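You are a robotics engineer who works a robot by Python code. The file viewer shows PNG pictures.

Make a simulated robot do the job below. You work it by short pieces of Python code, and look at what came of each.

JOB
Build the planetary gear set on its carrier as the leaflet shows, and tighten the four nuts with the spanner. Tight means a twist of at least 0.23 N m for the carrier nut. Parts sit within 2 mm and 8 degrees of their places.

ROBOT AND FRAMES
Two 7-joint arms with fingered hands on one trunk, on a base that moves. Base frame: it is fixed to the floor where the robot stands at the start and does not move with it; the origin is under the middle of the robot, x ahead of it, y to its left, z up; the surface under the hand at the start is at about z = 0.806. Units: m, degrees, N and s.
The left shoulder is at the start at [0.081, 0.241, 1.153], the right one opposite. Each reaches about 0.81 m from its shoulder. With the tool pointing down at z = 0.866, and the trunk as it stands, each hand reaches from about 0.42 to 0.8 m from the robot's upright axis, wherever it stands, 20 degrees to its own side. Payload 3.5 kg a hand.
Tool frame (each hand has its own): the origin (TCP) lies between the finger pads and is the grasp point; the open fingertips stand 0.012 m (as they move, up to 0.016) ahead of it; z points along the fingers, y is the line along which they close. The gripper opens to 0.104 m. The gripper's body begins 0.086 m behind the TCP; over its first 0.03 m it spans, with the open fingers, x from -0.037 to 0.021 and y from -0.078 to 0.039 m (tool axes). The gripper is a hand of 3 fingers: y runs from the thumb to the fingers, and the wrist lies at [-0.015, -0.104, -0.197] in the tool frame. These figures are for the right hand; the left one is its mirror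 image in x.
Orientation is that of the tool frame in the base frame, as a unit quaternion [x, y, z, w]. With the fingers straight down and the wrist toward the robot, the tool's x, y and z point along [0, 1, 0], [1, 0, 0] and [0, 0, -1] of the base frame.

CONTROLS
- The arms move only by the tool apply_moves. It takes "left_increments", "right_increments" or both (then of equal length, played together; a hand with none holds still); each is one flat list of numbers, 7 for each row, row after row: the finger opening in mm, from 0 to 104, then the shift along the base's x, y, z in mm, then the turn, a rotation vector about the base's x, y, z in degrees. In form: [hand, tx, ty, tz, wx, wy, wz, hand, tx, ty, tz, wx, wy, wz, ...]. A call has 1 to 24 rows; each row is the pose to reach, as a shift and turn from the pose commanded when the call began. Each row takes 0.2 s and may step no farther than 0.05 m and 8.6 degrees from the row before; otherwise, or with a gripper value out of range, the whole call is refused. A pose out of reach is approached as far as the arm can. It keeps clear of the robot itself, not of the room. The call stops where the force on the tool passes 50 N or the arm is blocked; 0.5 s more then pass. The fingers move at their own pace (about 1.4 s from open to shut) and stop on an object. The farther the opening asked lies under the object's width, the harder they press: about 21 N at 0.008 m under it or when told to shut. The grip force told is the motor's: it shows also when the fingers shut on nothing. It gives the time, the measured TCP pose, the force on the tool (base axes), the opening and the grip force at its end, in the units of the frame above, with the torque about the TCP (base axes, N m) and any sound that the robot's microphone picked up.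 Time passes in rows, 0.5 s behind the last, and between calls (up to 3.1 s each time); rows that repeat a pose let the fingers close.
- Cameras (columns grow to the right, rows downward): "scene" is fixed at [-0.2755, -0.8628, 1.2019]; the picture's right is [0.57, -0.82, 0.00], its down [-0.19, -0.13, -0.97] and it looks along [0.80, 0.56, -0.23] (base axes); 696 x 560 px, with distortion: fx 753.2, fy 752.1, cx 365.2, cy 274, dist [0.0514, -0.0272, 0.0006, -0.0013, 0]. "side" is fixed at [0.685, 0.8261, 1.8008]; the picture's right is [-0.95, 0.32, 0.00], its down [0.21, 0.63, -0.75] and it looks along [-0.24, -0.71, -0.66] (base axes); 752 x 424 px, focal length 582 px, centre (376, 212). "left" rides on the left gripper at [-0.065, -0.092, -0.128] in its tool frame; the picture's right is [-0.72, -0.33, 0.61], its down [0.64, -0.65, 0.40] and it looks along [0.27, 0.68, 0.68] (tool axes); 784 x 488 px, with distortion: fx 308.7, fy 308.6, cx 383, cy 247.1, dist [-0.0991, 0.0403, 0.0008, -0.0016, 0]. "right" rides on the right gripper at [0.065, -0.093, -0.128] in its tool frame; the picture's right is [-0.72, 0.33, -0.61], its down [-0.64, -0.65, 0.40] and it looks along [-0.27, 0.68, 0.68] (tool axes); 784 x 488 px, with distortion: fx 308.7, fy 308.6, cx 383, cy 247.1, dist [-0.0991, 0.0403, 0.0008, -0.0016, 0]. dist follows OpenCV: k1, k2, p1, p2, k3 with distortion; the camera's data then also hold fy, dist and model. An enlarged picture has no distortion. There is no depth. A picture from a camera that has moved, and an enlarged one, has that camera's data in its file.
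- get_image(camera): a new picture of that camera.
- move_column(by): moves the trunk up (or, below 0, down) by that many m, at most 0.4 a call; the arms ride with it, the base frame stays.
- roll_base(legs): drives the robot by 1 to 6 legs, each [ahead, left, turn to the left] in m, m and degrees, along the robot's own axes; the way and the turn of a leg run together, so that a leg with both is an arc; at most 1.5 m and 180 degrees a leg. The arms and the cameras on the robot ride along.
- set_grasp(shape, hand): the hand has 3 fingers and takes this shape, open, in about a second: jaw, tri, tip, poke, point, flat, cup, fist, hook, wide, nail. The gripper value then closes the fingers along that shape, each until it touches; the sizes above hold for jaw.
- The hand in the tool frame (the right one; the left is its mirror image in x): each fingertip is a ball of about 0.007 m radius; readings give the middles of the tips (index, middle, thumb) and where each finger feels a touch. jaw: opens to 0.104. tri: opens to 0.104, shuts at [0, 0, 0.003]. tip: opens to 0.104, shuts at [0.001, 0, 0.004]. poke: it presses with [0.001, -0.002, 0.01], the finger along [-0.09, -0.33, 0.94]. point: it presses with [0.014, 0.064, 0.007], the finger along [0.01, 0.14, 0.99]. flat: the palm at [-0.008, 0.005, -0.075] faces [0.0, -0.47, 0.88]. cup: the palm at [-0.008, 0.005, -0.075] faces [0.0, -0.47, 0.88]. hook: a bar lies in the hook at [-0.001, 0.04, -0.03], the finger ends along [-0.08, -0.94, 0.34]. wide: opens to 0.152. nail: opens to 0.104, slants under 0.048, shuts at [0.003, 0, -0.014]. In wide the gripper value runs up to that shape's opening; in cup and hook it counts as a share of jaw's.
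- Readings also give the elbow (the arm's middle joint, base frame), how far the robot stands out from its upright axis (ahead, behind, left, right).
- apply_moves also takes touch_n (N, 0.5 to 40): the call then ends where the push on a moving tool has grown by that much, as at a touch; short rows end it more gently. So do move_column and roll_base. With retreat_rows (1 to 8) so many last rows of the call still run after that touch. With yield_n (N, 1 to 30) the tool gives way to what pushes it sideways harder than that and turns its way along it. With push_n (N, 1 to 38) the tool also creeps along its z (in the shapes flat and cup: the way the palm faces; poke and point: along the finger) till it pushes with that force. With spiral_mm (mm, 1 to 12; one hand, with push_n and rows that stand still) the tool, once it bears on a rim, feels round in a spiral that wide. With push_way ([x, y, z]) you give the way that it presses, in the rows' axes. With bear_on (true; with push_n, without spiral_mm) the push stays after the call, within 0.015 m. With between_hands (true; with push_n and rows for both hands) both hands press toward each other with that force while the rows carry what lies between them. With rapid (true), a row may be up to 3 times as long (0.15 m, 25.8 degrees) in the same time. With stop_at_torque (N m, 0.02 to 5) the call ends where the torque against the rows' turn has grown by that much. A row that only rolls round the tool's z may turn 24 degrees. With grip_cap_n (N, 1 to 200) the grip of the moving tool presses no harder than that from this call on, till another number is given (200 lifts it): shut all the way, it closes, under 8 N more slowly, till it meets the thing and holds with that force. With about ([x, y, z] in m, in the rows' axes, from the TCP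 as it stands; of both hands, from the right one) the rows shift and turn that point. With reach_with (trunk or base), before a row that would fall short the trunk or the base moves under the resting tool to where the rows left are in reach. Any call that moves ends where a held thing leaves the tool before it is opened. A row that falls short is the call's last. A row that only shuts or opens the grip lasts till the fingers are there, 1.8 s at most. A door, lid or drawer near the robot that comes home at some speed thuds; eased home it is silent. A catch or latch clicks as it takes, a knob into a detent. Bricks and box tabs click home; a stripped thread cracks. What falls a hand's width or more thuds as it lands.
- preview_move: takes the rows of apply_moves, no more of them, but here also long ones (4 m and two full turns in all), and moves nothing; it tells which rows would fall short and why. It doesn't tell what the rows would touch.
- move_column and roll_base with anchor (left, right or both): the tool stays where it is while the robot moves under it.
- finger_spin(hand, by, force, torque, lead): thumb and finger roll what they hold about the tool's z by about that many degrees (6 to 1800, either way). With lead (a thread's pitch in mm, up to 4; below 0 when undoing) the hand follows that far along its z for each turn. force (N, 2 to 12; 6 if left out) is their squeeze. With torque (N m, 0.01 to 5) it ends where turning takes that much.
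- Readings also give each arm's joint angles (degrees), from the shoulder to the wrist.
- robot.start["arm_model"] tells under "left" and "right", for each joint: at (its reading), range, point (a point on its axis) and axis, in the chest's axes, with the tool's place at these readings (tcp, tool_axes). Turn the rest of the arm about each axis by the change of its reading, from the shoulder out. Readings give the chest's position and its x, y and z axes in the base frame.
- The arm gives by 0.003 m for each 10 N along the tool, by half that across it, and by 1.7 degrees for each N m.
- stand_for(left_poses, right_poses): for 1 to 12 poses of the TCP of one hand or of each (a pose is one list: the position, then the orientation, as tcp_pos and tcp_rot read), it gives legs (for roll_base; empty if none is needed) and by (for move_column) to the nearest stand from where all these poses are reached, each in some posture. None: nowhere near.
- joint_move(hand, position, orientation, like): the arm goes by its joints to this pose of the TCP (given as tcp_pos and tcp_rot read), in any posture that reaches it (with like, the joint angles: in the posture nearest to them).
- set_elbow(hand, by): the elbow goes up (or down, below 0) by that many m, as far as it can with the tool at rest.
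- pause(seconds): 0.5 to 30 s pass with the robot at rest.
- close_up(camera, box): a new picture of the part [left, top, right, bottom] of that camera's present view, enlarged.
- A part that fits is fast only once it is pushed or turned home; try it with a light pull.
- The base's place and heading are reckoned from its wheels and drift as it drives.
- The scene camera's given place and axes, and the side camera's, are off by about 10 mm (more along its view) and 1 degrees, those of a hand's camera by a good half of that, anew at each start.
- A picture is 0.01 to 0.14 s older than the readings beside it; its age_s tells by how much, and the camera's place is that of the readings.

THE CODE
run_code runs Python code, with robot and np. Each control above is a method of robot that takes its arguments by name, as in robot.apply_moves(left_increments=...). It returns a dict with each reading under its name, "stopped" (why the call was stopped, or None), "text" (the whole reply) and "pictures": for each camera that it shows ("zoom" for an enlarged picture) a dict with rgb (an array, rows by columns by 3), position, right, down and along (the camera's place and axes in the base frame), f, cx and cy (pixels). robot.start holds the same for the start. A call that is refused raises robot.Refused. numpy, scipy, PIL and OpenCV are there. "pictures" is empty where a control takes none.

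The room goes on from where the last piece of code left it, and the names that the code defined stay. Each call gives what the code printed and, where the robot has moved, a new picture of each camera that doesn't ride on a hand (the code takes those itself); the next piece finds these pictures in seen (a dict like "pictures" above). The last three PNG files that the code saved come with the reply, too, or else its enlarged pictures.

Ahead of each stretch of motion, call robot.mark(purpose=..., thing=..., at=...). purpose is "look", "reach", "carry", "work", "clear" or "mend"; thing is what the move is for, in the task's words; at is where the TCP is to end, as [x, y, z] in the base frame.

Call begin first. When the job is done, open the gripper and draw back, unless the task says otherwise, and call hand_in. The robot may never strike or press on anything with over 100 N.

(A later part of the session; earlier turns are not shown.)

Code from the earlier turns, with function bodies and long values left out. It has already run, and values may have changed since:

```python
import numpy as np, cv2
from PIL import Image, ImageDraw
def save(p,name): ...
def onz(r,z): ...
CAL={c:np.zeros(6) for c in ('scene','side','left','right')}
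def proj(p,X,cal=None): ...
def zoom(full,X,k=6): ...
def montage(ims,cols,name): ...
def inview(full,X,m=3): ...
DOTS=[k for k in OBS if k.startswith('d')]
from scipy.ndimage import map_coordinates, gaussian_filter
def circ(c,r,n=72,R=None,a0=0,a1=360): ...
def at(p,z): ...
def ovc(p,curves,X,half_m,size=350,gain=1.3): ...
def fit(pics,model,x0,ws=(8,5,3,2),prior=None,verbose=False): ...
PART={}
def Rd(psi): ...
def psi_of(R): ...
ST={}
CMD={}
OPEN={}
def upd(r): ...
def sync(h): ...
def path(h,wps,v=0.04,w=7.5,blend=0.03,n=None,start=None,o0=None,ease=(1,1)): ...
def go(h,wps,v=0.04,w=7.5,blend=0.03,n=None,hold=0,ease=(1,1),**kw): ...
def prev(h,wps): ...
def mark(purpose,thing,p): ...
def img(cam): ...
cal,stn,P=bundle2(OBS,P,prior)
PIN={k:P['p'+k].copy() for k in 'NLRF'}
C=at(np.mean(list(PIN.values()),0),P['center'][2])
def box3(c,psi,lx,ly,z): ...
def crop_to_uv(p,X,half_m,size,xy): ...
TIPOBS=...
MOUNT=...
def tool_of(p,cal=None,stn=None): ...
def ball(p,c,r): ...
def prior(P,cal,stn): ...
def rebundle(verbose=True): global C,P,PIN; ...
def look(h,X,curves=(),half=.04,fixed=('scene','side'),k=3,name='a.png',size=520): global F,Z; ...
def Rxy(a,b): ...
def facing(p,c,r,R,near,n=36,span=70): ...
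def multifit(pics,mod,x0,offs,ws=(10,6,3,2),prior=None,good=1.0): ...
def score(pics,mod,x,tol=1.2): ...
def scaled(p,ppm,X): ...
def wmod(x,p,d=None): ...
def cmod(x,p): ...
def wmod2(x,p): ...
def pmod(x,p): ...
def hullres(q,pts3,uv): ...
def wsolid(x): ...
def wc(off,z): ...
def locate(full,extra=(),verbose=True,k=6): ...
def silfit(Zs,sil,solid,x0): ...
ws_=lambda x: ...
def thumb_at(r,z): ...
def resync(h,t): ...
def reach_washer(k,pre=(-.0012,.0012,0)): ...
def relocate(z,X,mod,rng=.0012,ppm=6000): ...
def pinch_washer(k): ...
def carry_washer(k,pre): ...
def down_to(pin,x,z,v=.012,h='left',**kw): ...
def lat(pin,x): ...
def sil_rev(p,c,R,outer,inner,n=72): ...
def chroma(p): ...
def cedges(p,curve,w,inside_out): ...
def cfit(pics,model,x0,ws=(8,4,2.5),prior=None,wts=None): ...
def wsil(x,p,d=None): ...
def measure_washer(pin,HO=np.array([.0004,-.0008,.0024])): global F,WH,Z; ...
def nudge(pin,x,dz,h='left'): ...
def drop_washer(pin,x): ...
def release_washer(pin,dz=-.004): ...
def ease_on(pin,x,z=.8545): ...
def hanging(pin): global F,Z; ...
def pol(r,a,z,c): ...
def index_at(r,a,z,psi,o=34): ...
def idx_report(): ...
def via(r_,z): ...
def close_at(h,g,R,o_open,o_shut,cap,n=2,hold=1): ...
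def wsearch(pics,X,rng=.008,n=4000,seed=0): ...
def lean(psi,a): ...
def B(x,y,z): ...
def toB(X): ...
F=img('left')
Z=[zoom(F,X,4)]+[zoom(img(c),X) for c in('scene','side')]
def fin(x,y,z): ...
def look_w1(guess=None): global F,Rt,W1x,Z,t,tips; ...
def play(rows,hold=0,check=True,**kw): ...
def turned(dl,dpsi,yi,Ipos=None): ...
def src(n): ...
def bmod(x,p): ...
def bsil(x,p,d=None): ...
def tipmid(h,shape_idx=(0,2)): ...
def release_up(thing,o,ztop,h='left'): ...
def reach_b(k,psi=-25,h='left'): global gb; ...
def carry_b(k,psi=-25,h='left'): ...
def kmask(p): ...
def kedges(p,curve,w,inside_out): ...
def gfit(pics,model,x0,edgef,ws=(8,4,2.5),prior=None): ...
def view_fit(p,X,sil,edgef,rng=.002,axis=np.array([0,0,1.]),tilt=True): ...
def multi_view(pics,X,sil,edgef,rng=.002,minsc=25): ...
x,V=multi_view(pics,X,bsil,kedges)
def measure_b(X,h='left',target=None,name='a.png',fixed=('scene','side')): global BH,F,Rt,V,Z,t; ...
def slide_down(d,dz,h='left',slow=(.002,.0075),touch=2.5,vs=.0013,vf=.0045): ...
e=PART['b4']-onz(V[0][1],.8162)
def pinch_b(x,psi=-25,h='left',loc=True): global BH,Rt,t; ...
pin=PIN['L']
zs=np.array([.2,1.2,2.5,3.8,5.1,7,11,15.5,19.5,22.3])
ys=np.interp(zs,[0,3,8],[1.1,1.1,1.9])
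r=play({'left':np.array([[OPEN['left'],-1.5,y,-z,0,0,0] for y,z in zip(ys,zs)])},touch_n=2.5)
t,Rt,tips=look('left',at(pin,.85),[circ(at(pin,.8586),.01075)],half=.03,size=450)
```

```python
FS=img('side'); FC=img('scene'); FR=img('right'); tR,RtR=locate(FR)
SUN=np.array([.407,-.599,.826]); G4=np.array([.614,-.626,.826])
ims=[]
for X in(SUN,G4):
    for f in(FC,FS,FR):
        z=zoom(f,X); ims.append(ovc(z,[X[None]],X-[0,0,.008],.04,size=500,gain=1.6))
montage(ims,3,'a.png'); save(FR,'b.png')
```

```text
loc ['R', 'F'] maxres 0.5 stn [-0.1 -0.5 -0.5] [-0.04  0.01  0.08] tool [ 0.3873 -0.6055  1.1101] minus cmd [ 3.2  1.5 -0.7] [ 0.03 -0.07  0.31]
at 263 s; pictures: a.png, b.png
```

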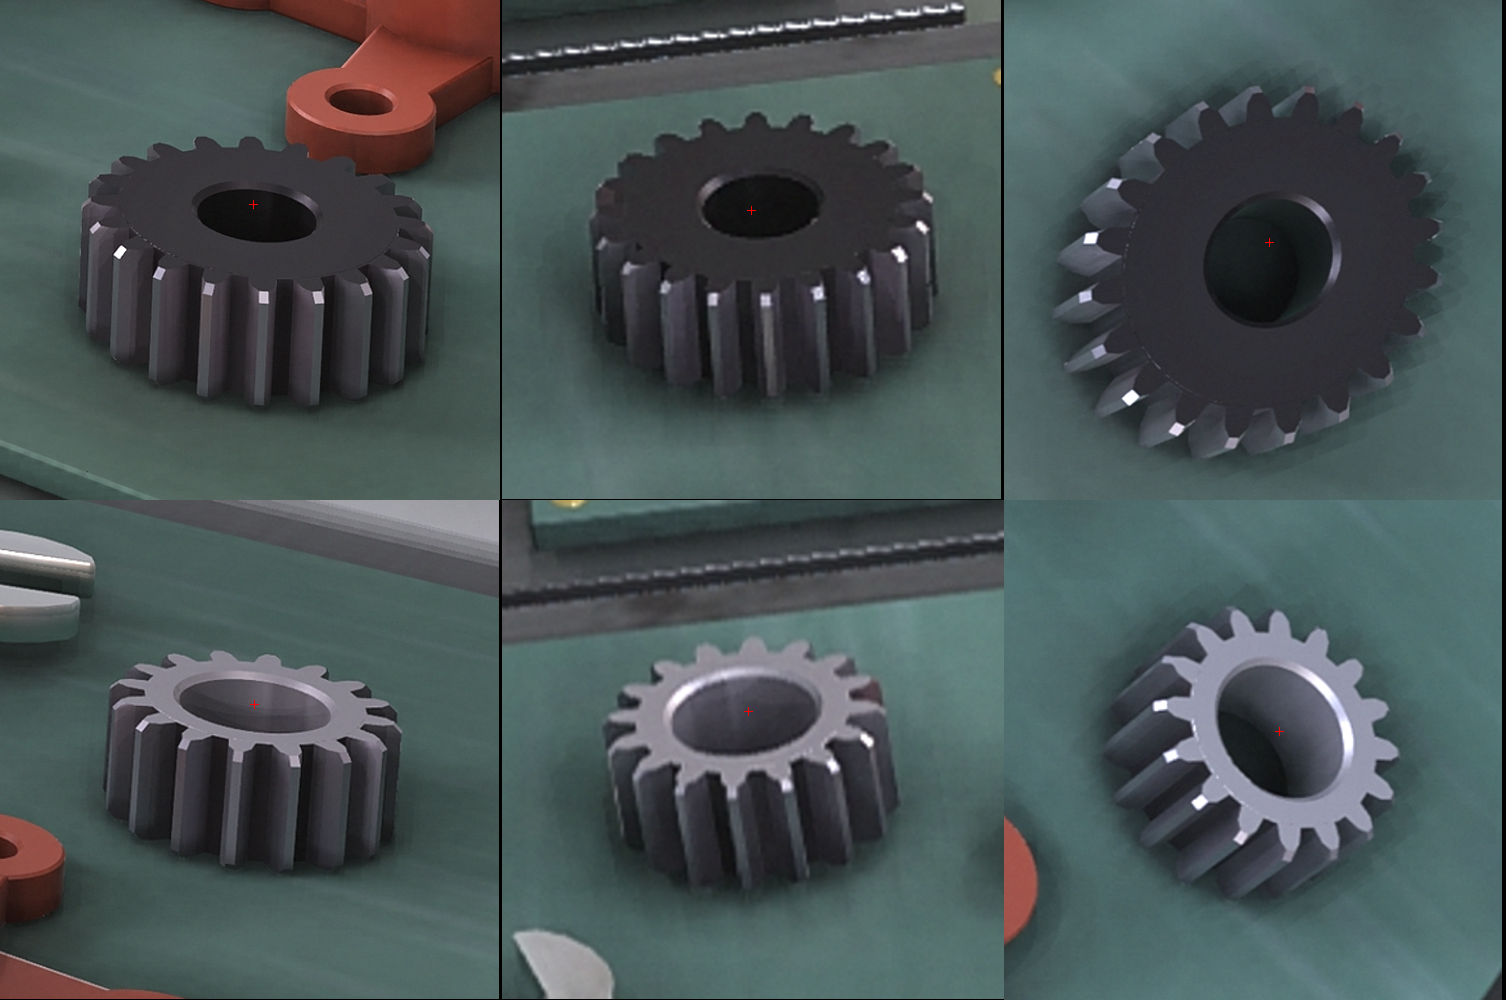

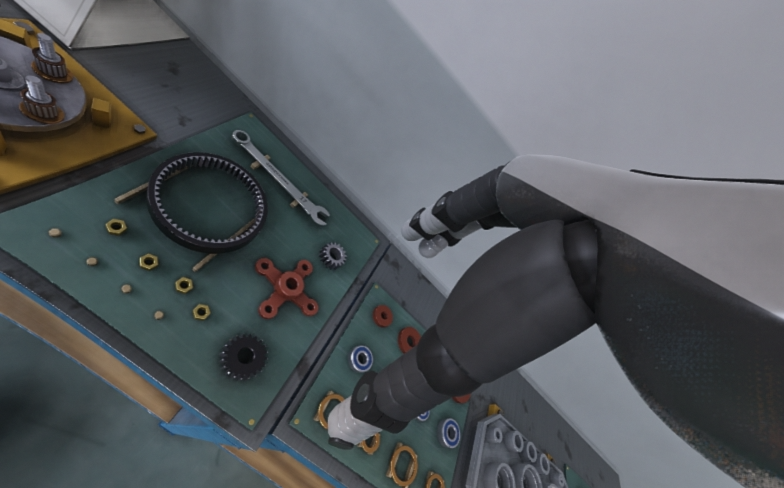

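```python
print(DOTS,{k:P[k].round(4) for k in DOTS})
def rect(p,c,half,size=500,R=None,gain=1.5):
    u=(np.arange(size)+.5)/size*2-1; A,Bq=np.meshgrid(u,u)   # up = +x, left = +y
    Q=np.c_[-Bq.ravel()*half,-A.ravel()*half,np.zeros(size*size)]
    X=np.array(c)+(Q if R is None else Q@R.T); uv=proj(p,X).astype(np.float32).reshape(size,size,2)
    return Image.fromarray(np.clip(cv2.remap(p['rgb'],uv[...,0],uv[...,1],cv2.INTER_CUBIC).astype(float)*gain,0,255).astype(np.uint8))
def rdraw(im,c,half,curves):
    d=ImageDraw.Draw(im); size=im.size[0]; cols=[(255,0,0),(0,255,0),(0,255,255),(255,0,255),(255,255,0)]
    for i,cv in enumerate(curves):
        q=(np.array(cv)-c)/half
        for x,y,_ in q: d.point(((1-y)/2*size,(1-x)/2*size),fill=cols[i%5])
    return im
def toothw(r,N,m=.0025,bl=0.,pa=20):
    rp=N*m/2; rb=rp*np.cos(np.radians(pa)); inv=lambda a:np.tan(a)-a
    return (np.pi*m/2-bl)/(2*rp)+inv(np.radians(pa))-inv(np.arccos(np.minimum(rb/np.maximum(r,1e-9),1)))
def gear_curve(c,ph,N,rr,rt,bl,R=None,k=5):
    rs=np.linspace(rr,rt,k); w=toothw(rs,N,bl=bl); pts=[]
    for i in range(N):
        a=np.radians(ph)+2*np.pi*i/N
        pts+=[(r,a-ww) for r,ww in zip(rs,w)]+[(r,a+ww) for r,ww in zip(rs[::-1],w[::-1])]+[(rr,a+np.pi/N)]
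    pts=np.array(pts); q=np.c_[pts[:,0]*np.cos(pts[:,1]),pts[:,0]*np.sin(pts[:,1]),0*pts[:,0]]
    return np.array(c)+(q if R is None else q@R.T)
ims=[]
for X in(SUN,G4):
    for f in(FC,FS,FR):
        z=zoom(f,X); ims.append(rdraw(rect(z,X,.034),X,.034,[circ(X,.0275),circ(X,.0225),circ(X,.01)]))
montage(ims,3,'a.png')
```

```text
['dL_nr', 'dL_nl', 'dL_fr', 'dL_fl', 'dR_nl', 'dR_nr', 'dR_fl', 'dR_fr'] {'dL_nr': array([ 0.4018, -0.0802,  0.8062]), 'dL_nl': array([0.4302, 0.2401, 0.8063]), 'dL_fr': array([ 0.5774, -0.0959,  0.8062]), 'dL_fl': array([0.6059, 0.2245, 0.8062]), 'dR_nl': array([ 0.3802, -0.3238,  0.8063]), 'dR_nr': array([ 0.3509, -0.6537,  0.8063]), 'dR_fl': array([ 0.7501, -0.3563,  0.8063]), 'dR_fr': array([ 0.7209, -0.6863,  0.8062])}
at 263 s; pictures: a.png
```

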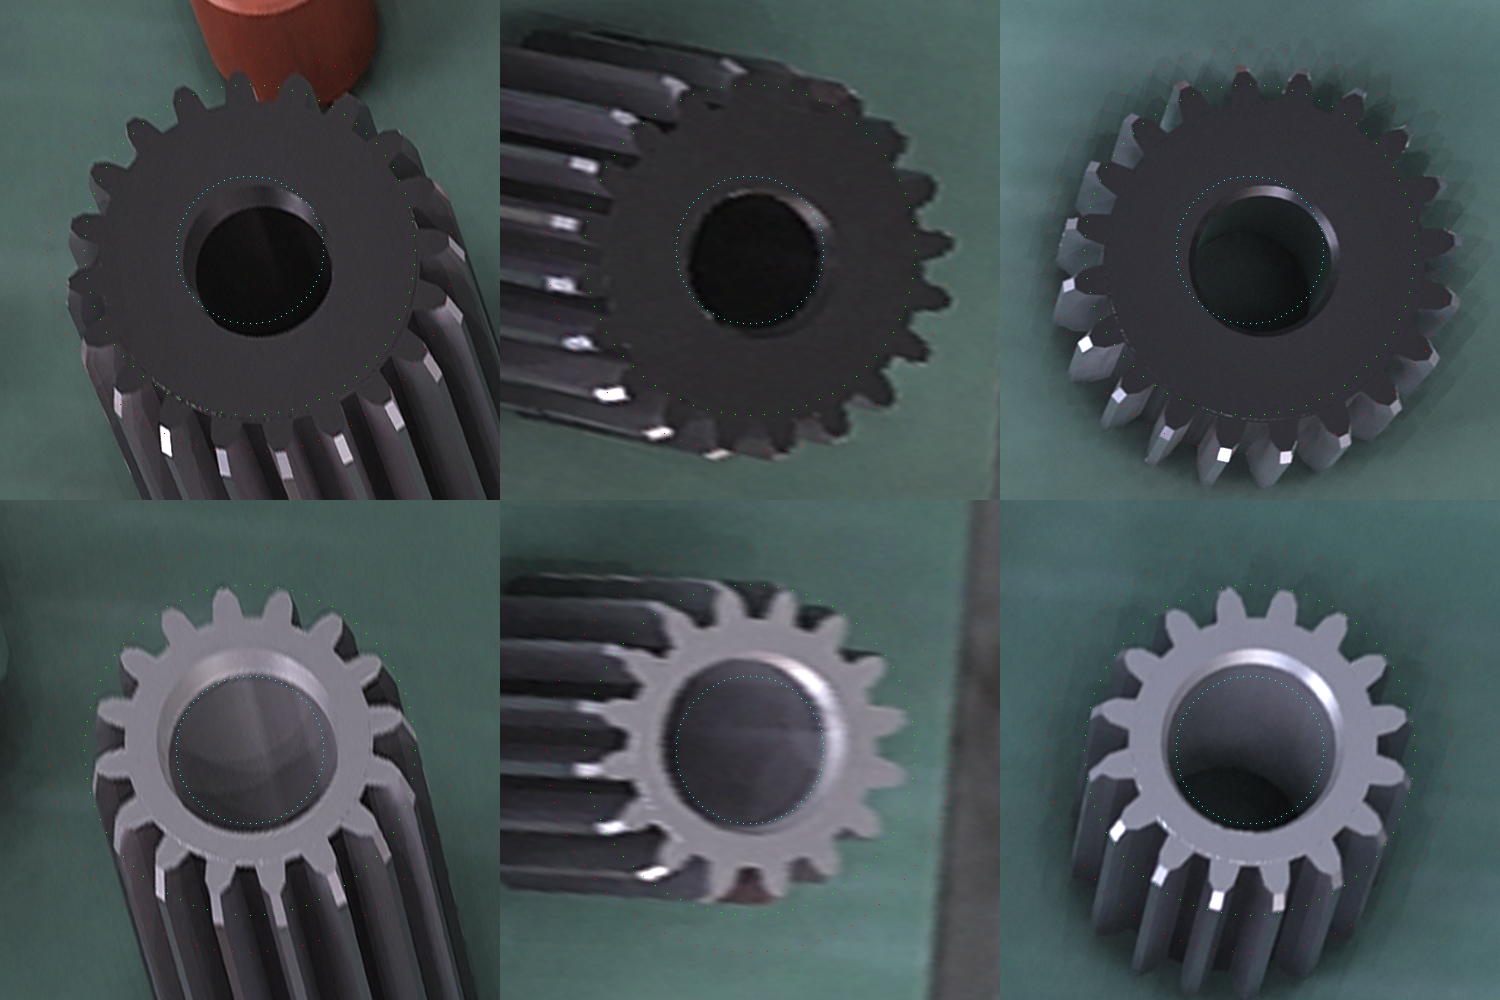

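```python
def gear_segs(c,ph,N,rr,rt,bl,R=None):
    """separate flank, root and tip pieces of the top face's outline, as one closed polyline"""
    rs=np.linspace(rr+.0006,rt-.0003,4); w=toothw(rs,N,bl=bl); pts=[]
    for i in range(N):
        a=np.radians(ph)+2*np.pi*i/N; w0=toothw(np.array([rr]),N,bl=bl)[0]
        pts+=[(r,a-ww) for r,ww in zip(rs,w)]+[(rt,a)]+[(r,a+ww) for r,ww in zip(rs[::-1],w[::-1])]+[(rr,a+np.pi/N-(np.pi/N-w0)*.45),(rr,a+np.pi/N+(np.pi/N-w0)*.45)]
    pts=np.array(pts); q=np.c_[pts[:,0]*np.cos(pts[:,1]),pts[:,0]*np.sin(pts[:,1]),0*pts[:,0]]
    return np.array(c)+(q if R is None else q@R.T)
GP=dict(N=16,rr=.0168,rt=.0212,bl=.0006,rb=.0126,ra=.0222); GS=dict(N=20,rr=.0218,rt=.0262,bl=.0006,rb=.0103,ra=.0272)
def gmod(G):
    def m(x,p):
        R=Rxy(x[4]*10,x[5]*10) if len(x)>4 else np.eye(3)
        return [gear_segs(x[:3],x[3]*1000,G['N'],G['rr'],G['rt'],G['bl'],R),circ(x[:3],G['rb'],48,R)]
    return m
ims=[]; RES={}
for nm,X,G,ph in(('g4',G4+[.0012,-.0002,0],GP,11),('sun',SUN+[-.0014,-.0013,0],GS,5)):
    Zs=[zoom(f,X) for f in(FC,FS,FR)]; pics=[scaled(q,7000,X) for q in Zs]
    x=fit(pics,gmod(G),[*X,ph/1000],ws=(5,3,2))
    m2=lambda x,p:gmod(dict(G,rr=x[4],rt=x[5],bl=x[6],rb=x[7]))(x[:4],p)
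    x2=fit(pics,m2,[*x,G['rr'],G['rt'],G['bl'],G['rb']],ws=(3,2,2)); print(nm,(x2*1000).round(2),[round(score([p],m2,x2),2) for p in pics]); RES[nm]=x2
    ims+=[rdraw(rect(z,x2[:3],.03),x2[:3],.03,m2(x2,z)) for z in Zs]
montage(ims,3,'a.png')
```

```text
g4 [ 614.91 -626.16  826.16    9.68   17.09   20.69    0.56   12.46] [np.float64(0.81), np.float64(0.9), np.float64(0.84)]
sun [ 405.22 -600.56  826.16    6.44   21.9    25.76    0.76   10.14] [np.float64(0.71), np.float64(0.74), np.float64(0.45)]
at 263 s; pictures: a.png
```

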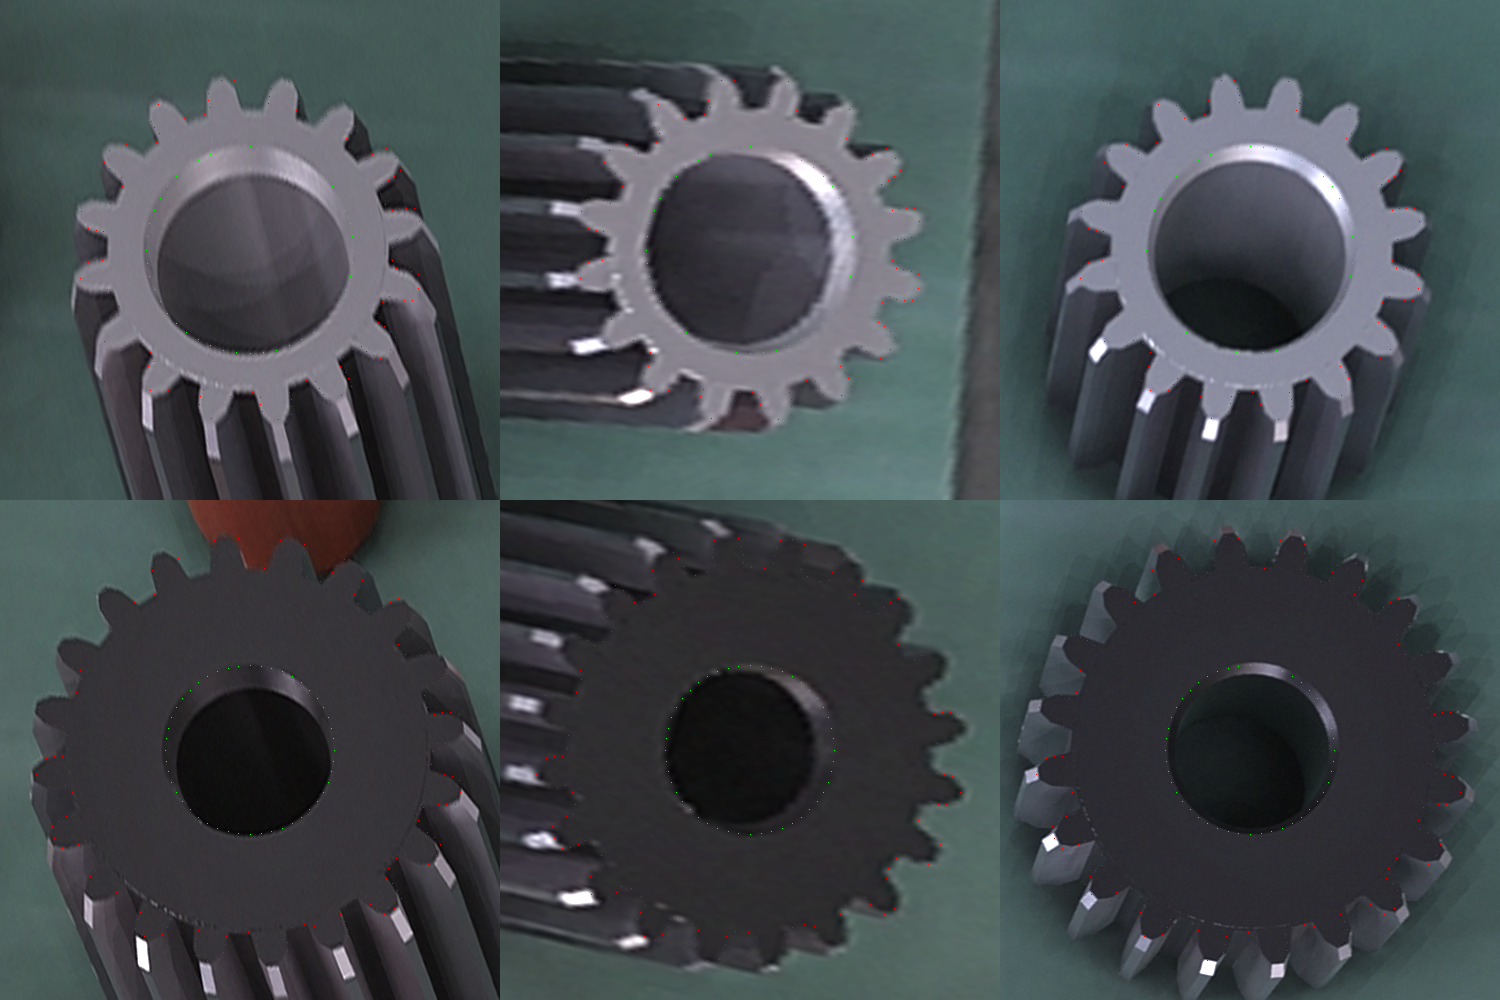

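```python
GP.update(rr=.0171,rt=.0207,bl=.00056,rb=.01246); GS.update(rr=.0219,rt=.02576,bl=.00076,rb=.01014)
PART['g4']=RES['g4'][:4].copy(); PART['sun']=RES['sun'][:4].copy()
print({c:(np.round(CAL[c][:3]*1000,1),np.degrees(CAL[c][3:]).round(2)) for c in CAL}); print(len(TIPOBS),[(o[0]['cam'],o[1],o[3]['cam']) for o in TIPOBS])
tips=tR+FR['tips']@RtR.T; ims=[]; ZT={}
for f in(FR,FC,FS):
    for i in range(3):
        if inview(f,tips[i],5):
            z=zoom(f,tips[i]); ZT[f['cam'],i]=z; ims.append(ovc(z,[ball(z,tips[i],.007)],tips[i],.018,size=400))
print(ZT.keys()); montage(ims,3,'a.png')
```

```text
{'scene': (array([-2. ,  2.3,  1.4]), array([-0.14,  0.15,  0.55])), 'side': (array([ 1.2,  5.6, -8.5]), array([-0.59, -0.19, -0.97])), 'left': (array([ 5.4, -0.3, -5.2]), array([-0.55, -0.05,  0.06])), 'right': (array([-6.9,  2.8,  8.2]), array([-0.12, -0.14,  0.31]))}
5 [('scene', 0, 'left'), ('scene', 2, 'left'), ('side', 0, 'left'), ('side', 2, 'left'), ('left', 0, 'left')]
dict_keys([('right', 0), ('right', 1), ('right', 2), ('scene', 0), ('scene', 1), ('scene', 2), ('side', 0), ('side', 1), ('side', 2)])
at 263 s; pictures: a.png
```

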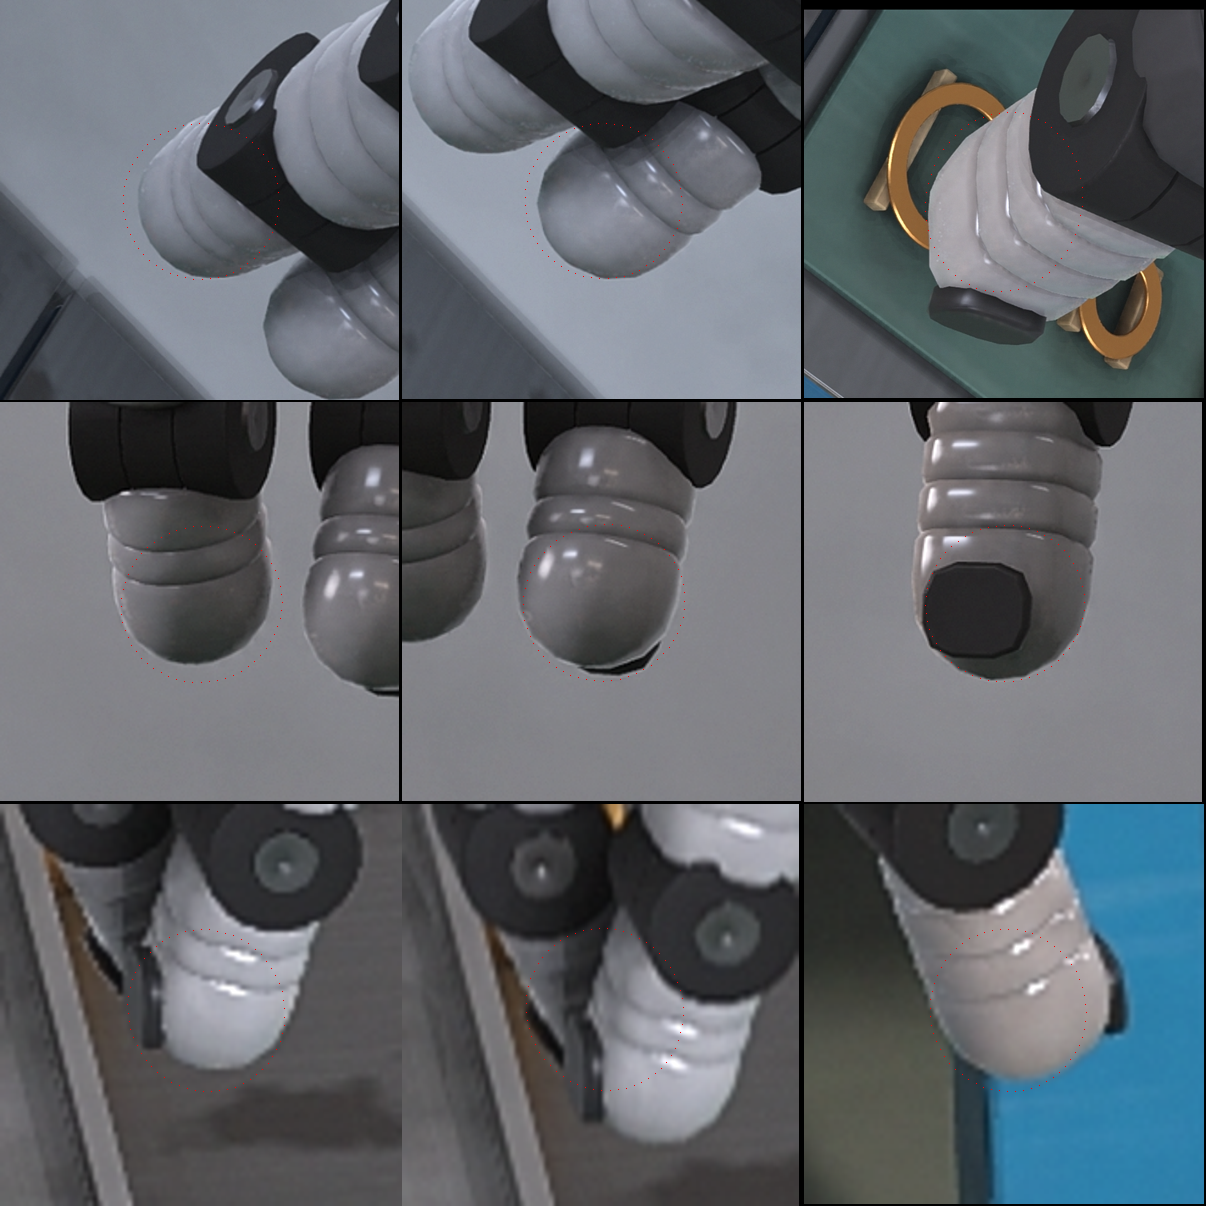

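```python
def gear_fit(pics,X,G,ph=None,tilt=False,rng=.0012,ppm=6000,fixz=False,verbose=True):
    pics=[scaled(q,ppm,X) for q in pics]; pitch=360/G['N']; m=gmod(G)
    # coarse search on edge strength
    ES=[]
    for p in pics:
        g=gaussian_filter(np.sqrt(p['rgb'].astype(float)*255),(1.2,1.2,0)); gy,gx=np.gradient(g,axis=(0,1)); ES.append((gx,gy))
    def sc(x):
        s=0
        for p,(gx,gy) in zip(pics,ES):
            uv=np.vstack([proj(p,c) for c in m(x,p)]); tt=np.gradient(uv,axis=0); tt/=np.linalg.norm(tt,axis=1)[:,None]+1e-9
            iu=np.clip(np.round(uv[:,0]).astype(int),0,gx.shape[1]-1); iv=np.clip(np.round(uv[:,1]).astype(int),0,gx.shape[0]-1)
            s+=np.minimum(np.linalg.norm(gx[iv,iu]*tt[:,1:]-gy[iv,iu]*tt[:,:1],axis=1),8).mean()
        return s
    rs=np.random.RandomState(1); mu=np.r_[X,(pitch/2 if ph is None else ph)/1000]; sd=np.array([rng,rng,1e-6 if fixz else rng*.6,(pitch/3 if ph is None else 2)/1000])
    for it in range(5):
        S=mu+sd*rs.randn(150,4); v=np.array([sc(s) for s in S]); b=S[np.argsort(-v)[:10]]; mu=b[0]*.5+b.mean(0)*.5; sd=b.std(0)*1.0+np.array([1e-4,1e-4,1e-6 if fixz else 1e-4,3e-4])
    pr=lambda x:([(x[2]-X[2])/2e-5] if fixz else [0])+([x[4]*10/.02,x[5]*10/.02] if tilt else [])
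    x=fit(pics,m,np.r_[mu,0,0] if tilt else mu,ws=(4,3,2),prior=pr); ss=[round(float(score([p],m,x)),2) for p in pics]
    if verbose: print(' gear',x[:3].round(4),'phase %.2f'%(x[3]*1000%pitch),('tilt',np.degrees(x[4:]*10).round(1)) if tilt else '',ss)
    return x,ss
ims=[]
for k in('g1','g2','g3'):
    X=at(PART[k],.8262); Zs=[zoom(f,X) for f in(FC,FS)]
    x,ss=gear_fit(Zs,X,GP,fixz=True); PART[k]=x[:4].copy()
    ims+=[rdraw(rect(z,x[:3],.03,400),x[:3],.03,gmod(GP)(x,z)) for z in Zs]
montage(ims,2,'a.png')
sync('right'); resync('right',tR); OPEN['right']=104
print(prev('right',[([.405,-.6,.87],33),([.405,-.6,.825],33),([.45,-.5,.93],38),(at(C,.93),40),(at(C,.856),40),(at(C,.93),40),([.615,-.626,.9],10),([.615,-.626,.824],10),(at(PIN['R'],.93),10),(at(PIN['R'],.856),-5)])['text'][:900])
print(prev('left',[(at(PIN['L'],.92),-25),([.551,.074,.88],-90),([.551,.074,.824],-90),(at(PIN['F'],.93),-95),(at(PIN['F'],.856),-95),([.565,.18,.9],-80),([.565,.18,.824],-80),(at(PIN['N'],.93),-95),(at(PIN['N'],.856),-95)])['text'][:900])
```

```text
gear [ 0.5402 -0.0353  0.8262] phase 6.21  [0.96, 0.94]
 gear [0.5514 0.0742 0.8262] phase 22.29  [0.95, 0.92]
 gear [0.565  0.1809 0.8263] phase 0.75  [0.68, 0.94]
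every row is in reach
right fingertips at the last pose, as now bent (base frame): [[0.553, -0.254, 0.854], [0.552, -0.271, 0.853], [0.436, -0.25, 0.855]]
every row is in reach
left fingertips at the last pose, as now bent (base frame): [[0.452, -0.223, 0.851], [0.462, -0.205, 0.912], [0.455, -0.19, 0.853]]
at 263 s; pictures: scene, side, a.png
```

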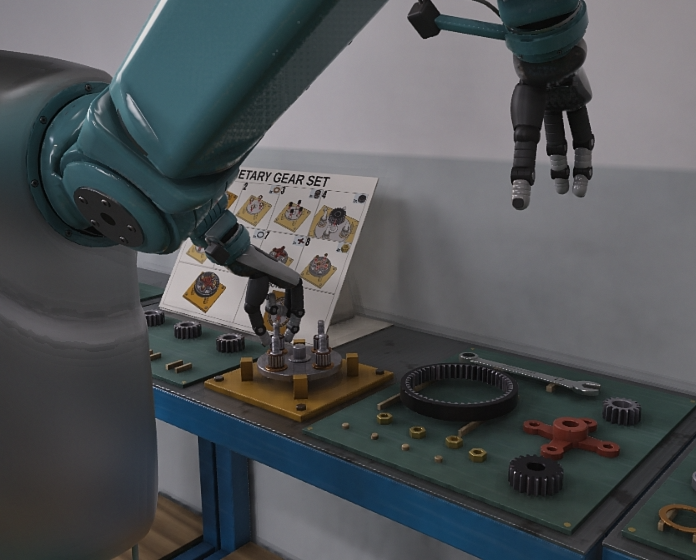

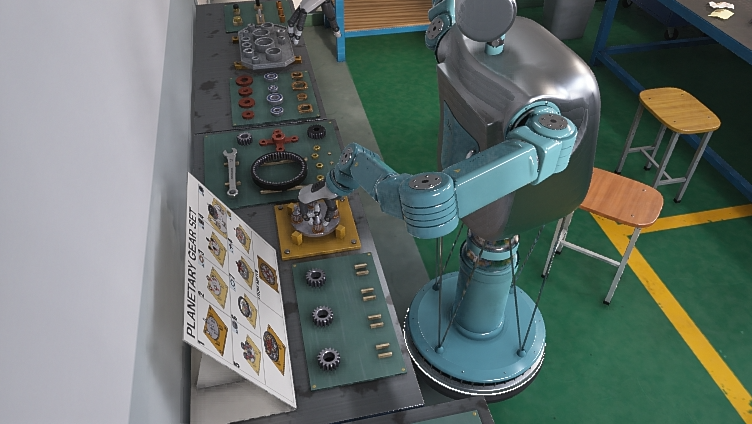

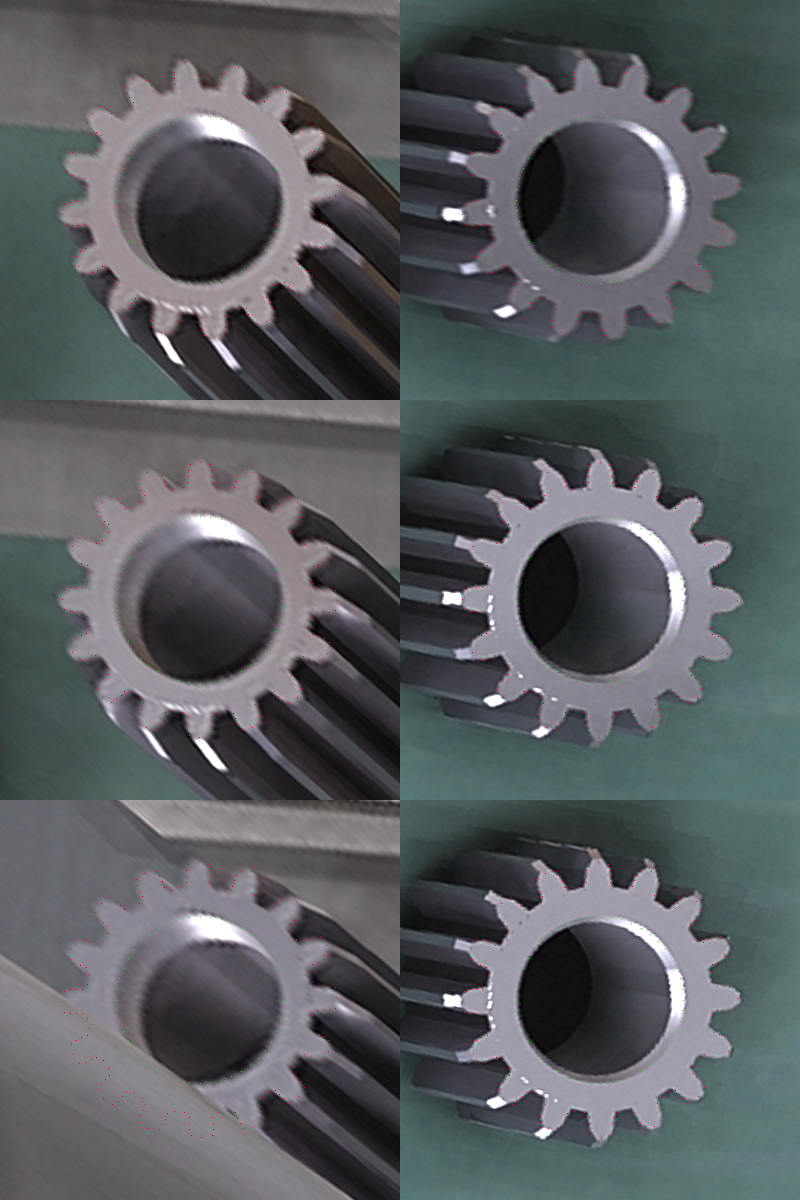

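```python
def gap_psi(x,N,near):
    pitch=360/N; g=x[3]*1000+pitch/2; return g+pitch*np.round((near-g)/pitch)
GRIP={'left':np.array([-.0003,-.0008,.0035]),'right':np.array([.0003,-.0008,.0035])}
release_up('needle bearing',36,.915)
psiL=gap_psi(PART['g2'],16,-85); gL=at(PART['g2'],.8208)-Rd(psiL)@GRIP['left']; p0=CMD['left'][0]
mark('reach','planet gear',gL)
d=at(gL,0)-at(p0,0); d/=np.linalg.norm(d)
r=go('left',[(at(p0,.915),None,None),(at(p0,.915)+d*.1,-45,50),(at(gL,.885),psiL,58),(gL,psiL,58)],v=.04,blend=.03)
FS=img('side'); FC=img('scene'); X=at(C,.85)
curves=[circ(at(p,.8586),.01075) for p in PIN.values()]
montage([ovc(zoom(f,X,5),curves,X,.07,size=640) for f in(FC,FS)],2,'b.png')
t,Rt,tips=look('left',PART['g2'][:3],gmod(GP)(PART['g2'],None),half=.045,size=450); resync('left',t)
```

```text
t=264.8 left tcp [ 0.5037 -0.1685  0.8603] psi -25.2 err [ 0.7 -0.7  0.6] [-0.2  0.  -0.2] F [0.6, -0.2, 0.0] T [-0.02, -0.04, 0.02] open 0.0354 grip 0.1 | stopped: None
t=268.0 left tcp [0.5521 0.074  0.8226] psi -78.9 err [ 0.3  0.6 -1.7] [0.1 0.1 0.1] F [-0.1, -0.3, 0.2] T [-0.01, 0.02, 0.04] open 0.0578 grip 0.0 | stopped: None
loc ['dL_nr', 'dL_fr', 'L', 'F'] maxres 1.1 stn [-0.5  0.8  0.1] [ 0.17 -0.01 -0.02] tool [0.5505 0.0741 0.8225] minus cmd [-1.3  0.7 -1.8] [0.2  0.26 0.02]
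at 268 s; pictures: scene, side, b.png, a.png
```

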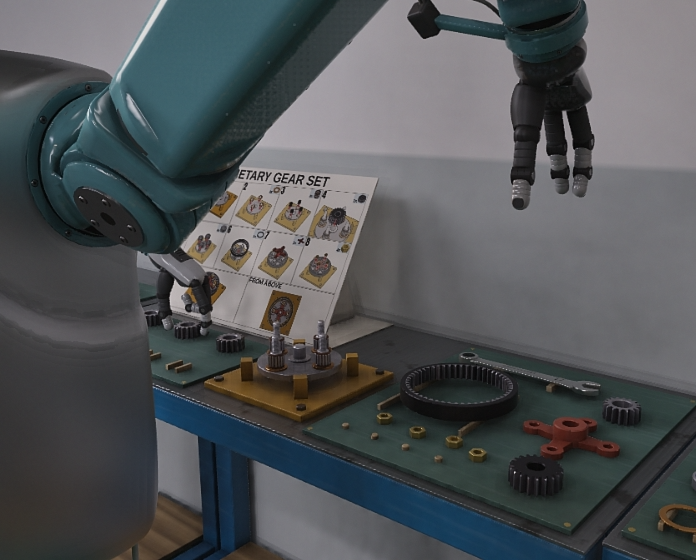

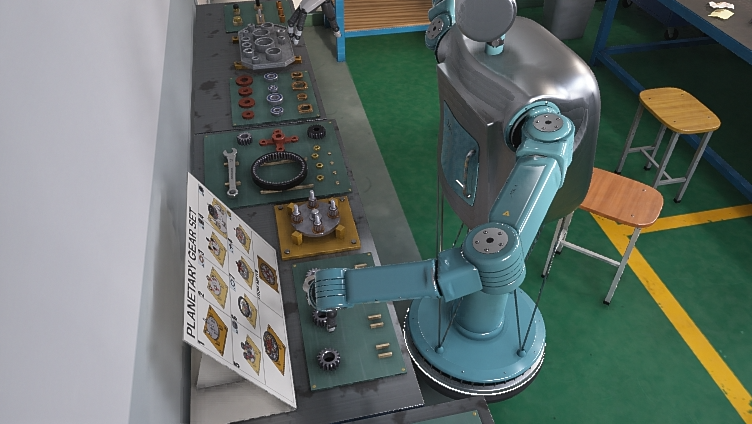

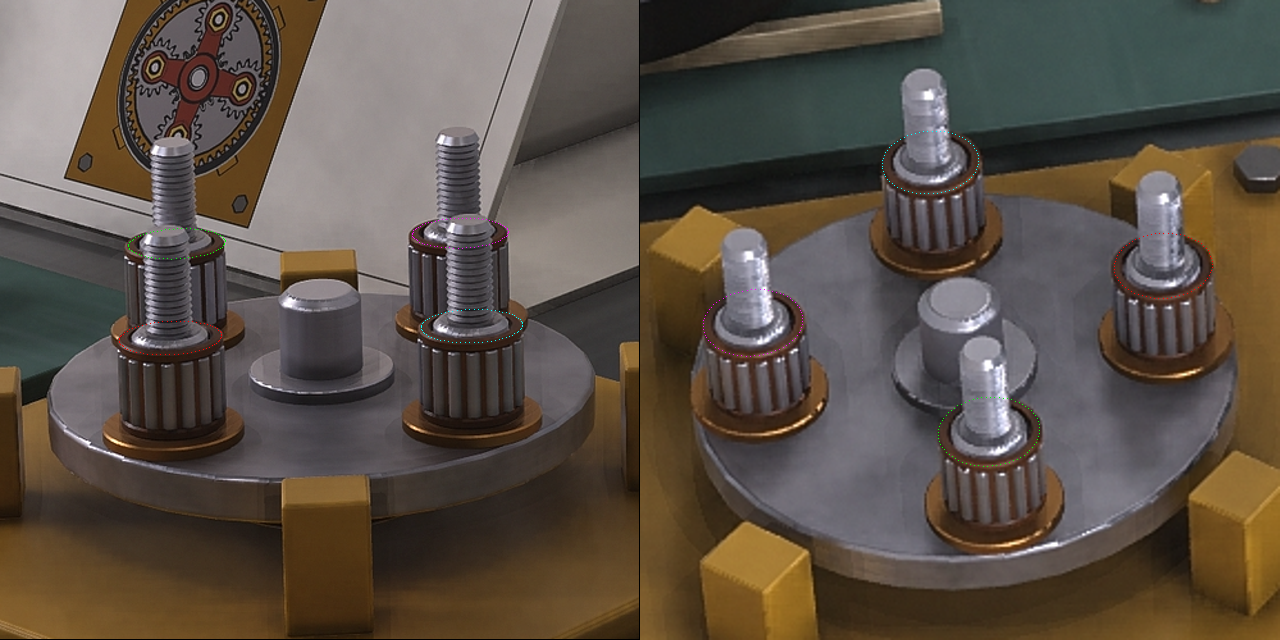

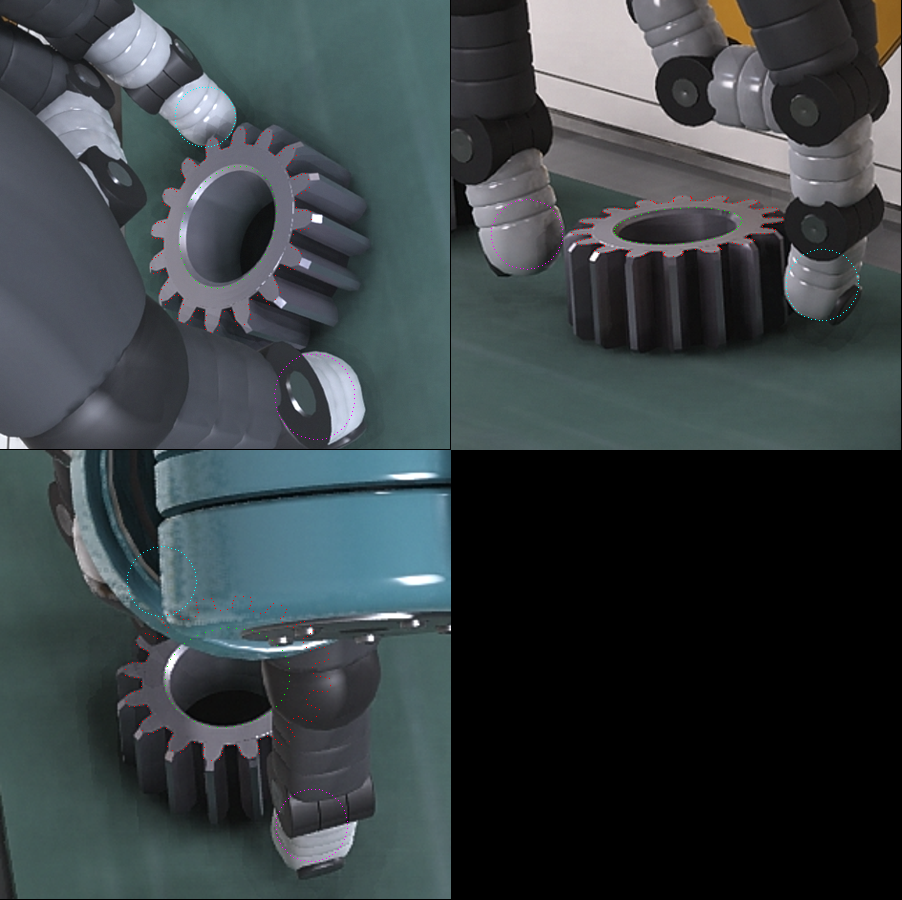

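```python
psiR=gap_psi(PART['sun'],20,38); gR=at(PART['sun'],.8208)-Rd(psiR)@GRIP['right']; print(psiR,gR)
mark('reach','sun gear',gR)
r=upd(robot.set_grasp(shape='tip',hand='right')); OPEN['right']=104
r=go('right',[(at(gR,.92),psiR,76),(at(gR,.852),psiR,72)],v=.04,blend=.03,grip_cap_n=200)
print(ST['right_joint angles'],ST['right_elbow'],ST['right_fingertips'])
t,Rt,tips=look('right',PART['sun'][:3]+[0,0,.01],gmod(GS)(PART['sun'],None),half=.055,size=600); save(F,'b.png')
```

```text
33.44449454965129 [ 0.4061 -0.6004  0.8243]
t=271.4 right tcp [ 0.4051 -0.599   0.8522] psi 33.4 err [-1.   1.4  0.2] [-0.1  0.1 -0. ] F [-1.0, 0.6, -0.1] T [-0.04, 0.0, -0.03] open 0.0764 grip 0.1 | stopped: None
[42.4, 99.4, -58.6, 116.6, 101.4, -27.9, -24.2] [0.0843, -0.7339, 1.1766] [[0.0005, 0.0434, 0.0054], [-0.0091, -0.004, -0.0468], [0.001, -0.043, 0.0027]]
loc ['dR_nr'] maxres 0.0 stn [-1.   0.2 -0.4] [ 0.01  0.03 -0.01] tool [ 0.4051 -0.5987  0.8513] minus cmd [-1.   1.7 -0.7] [-0.02  0.07 -0.05]
at 271 s; pictures: scene, side, a.png, b.png
```

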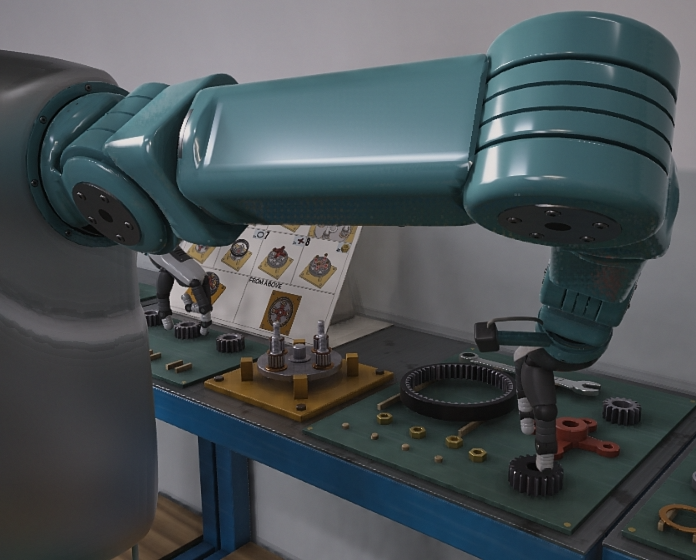

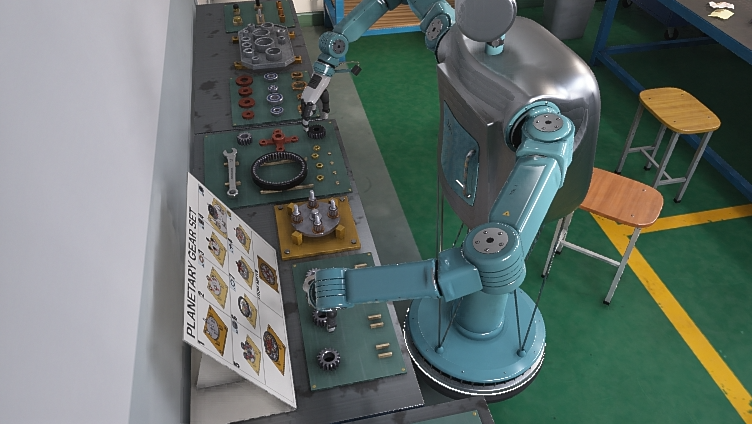

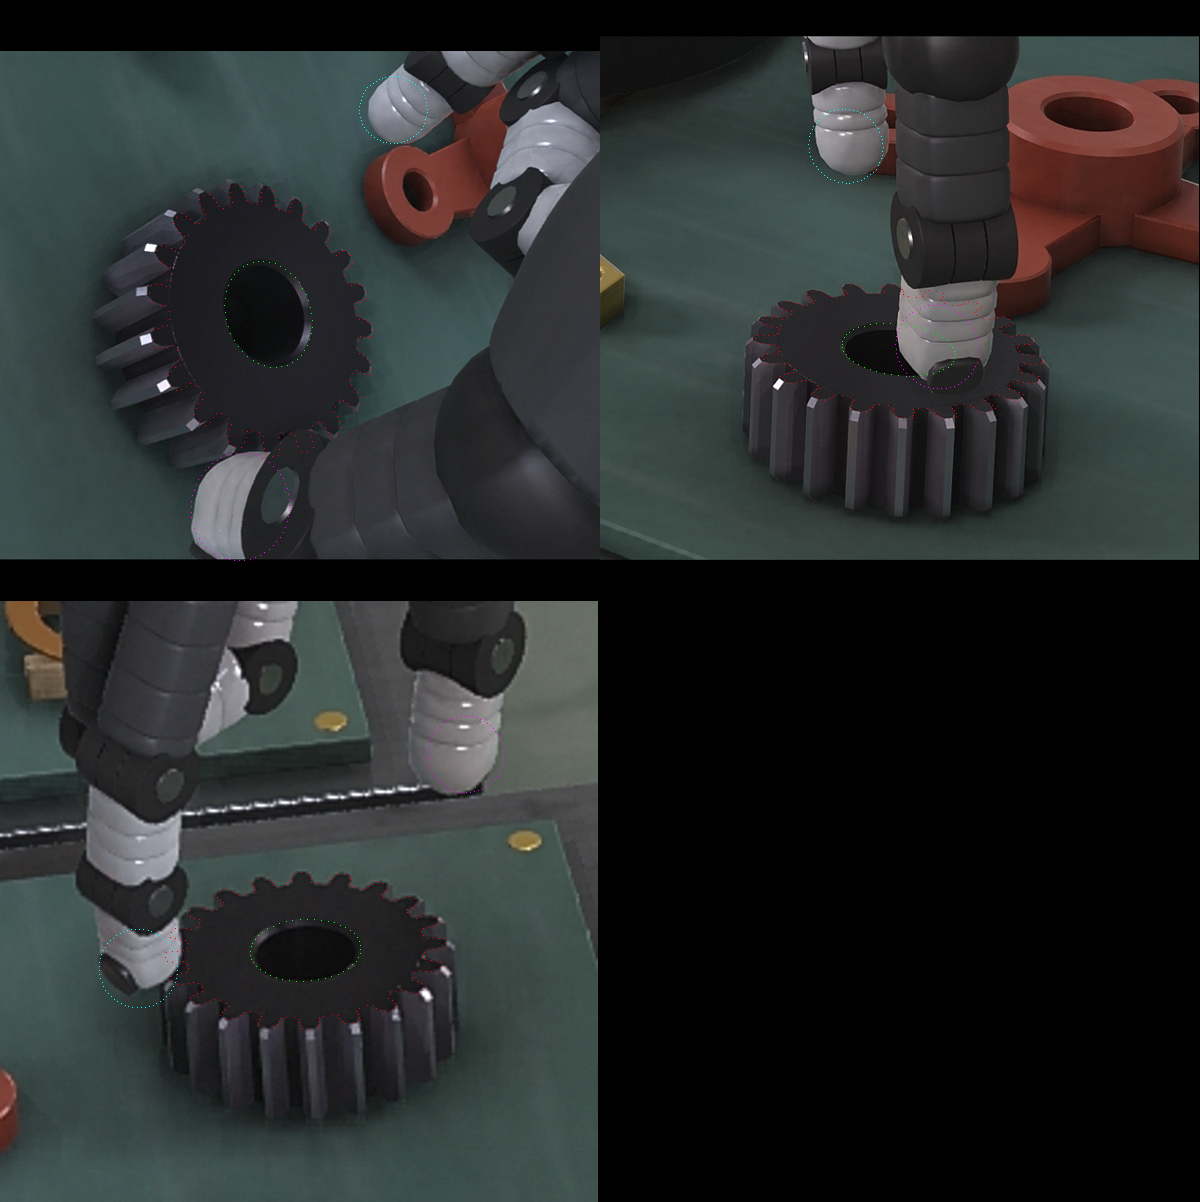

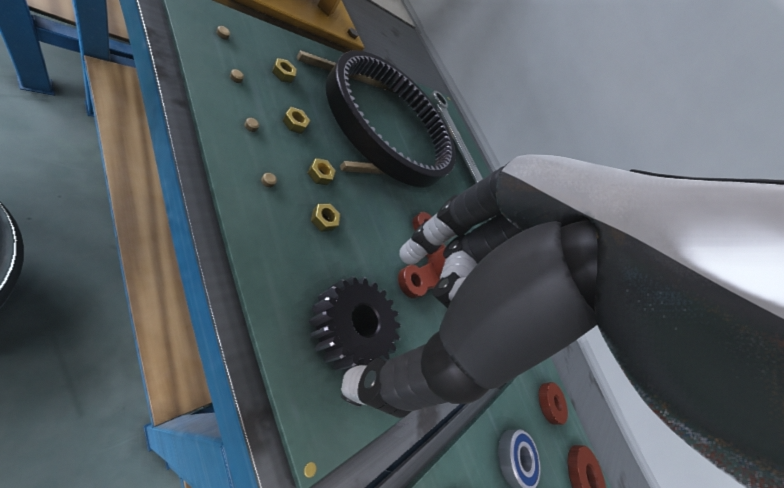

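```python
MOUNT['right']=(MOUNT['right'][0]-np.array([-.0006,-.0003,-.001]),MOUNT['right'][1])
t,Rt=tool_of(F); resync('right',t); print(t)
rows=path('right',[(gR,psiR,68)],n=4)
r=play({'right':rows})
def measure_g(h,X,G,ph=None,tilt=True,fixed=('scene','side'),half=.045,name='a.png',extra=(),rng=.0012):
    global F,Z,t,Rt,GH
    F=img(h); t,Rt=locate(F); resync(h,t); X=t+Rt@X if np.linalg.norm(X)<.1 else np.array(X[:3])
    Z=[zoom(F,X,3.5)]+[zoom(img(c),X) for c in fixed]
    x,ss=gear_fit(Z,X,G,ph,tilt=tilt,rng=rng); GH=Rt.T@(x[:3]-t); pitch=360/G['N']
    print(' in tool',(GH*1000).round(1),'gap minus psi %.2f'%(gap_psi(x,G['N'],psi_of(Rt))-psi_of(Rt)))
    tips=t+F['tips']@Rt.T
    montage([ovc(q,gmod(G)(x,q)+[ball(q,t_,.007) for t_ in tips[[0,2]]]+list(extra),X,half,size=520) for q in Z],3,name); return x
x=measure_g('right',PART['sun'],GS,PART['sun'][3]*1000,tilt=False)
```

```text
[ 0.4051 -0.5994  0.8523]
t=272.5 right tcp [ 0.4066 -0.5994  0.8254] psi 33.4 err [0.5 1.  1.1] [-0.1  0.1 -0. ] F [0.2, 0.4, 0.5] T [0.02, 0.01, -0.03] open 0.0679 grip 0.0 | stopped: None
loc [] maxres 0.0 stn [0. 0. 0.] [0. 0. 0.] tool [ 0.4066 -0.5996  0.8254] minus cmd [0.5 0.8 1.1] [-0.04 -0.03  0.05]
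 gear [ 0.4058 -0.5995  0.8271] phase 6.51  [0.65, 0.13, 0.75]
 in tool [ 0.5 -0.6 -1.7] gap minus psi 0.01
at 273 s; pictures: scene, side, a.png
```

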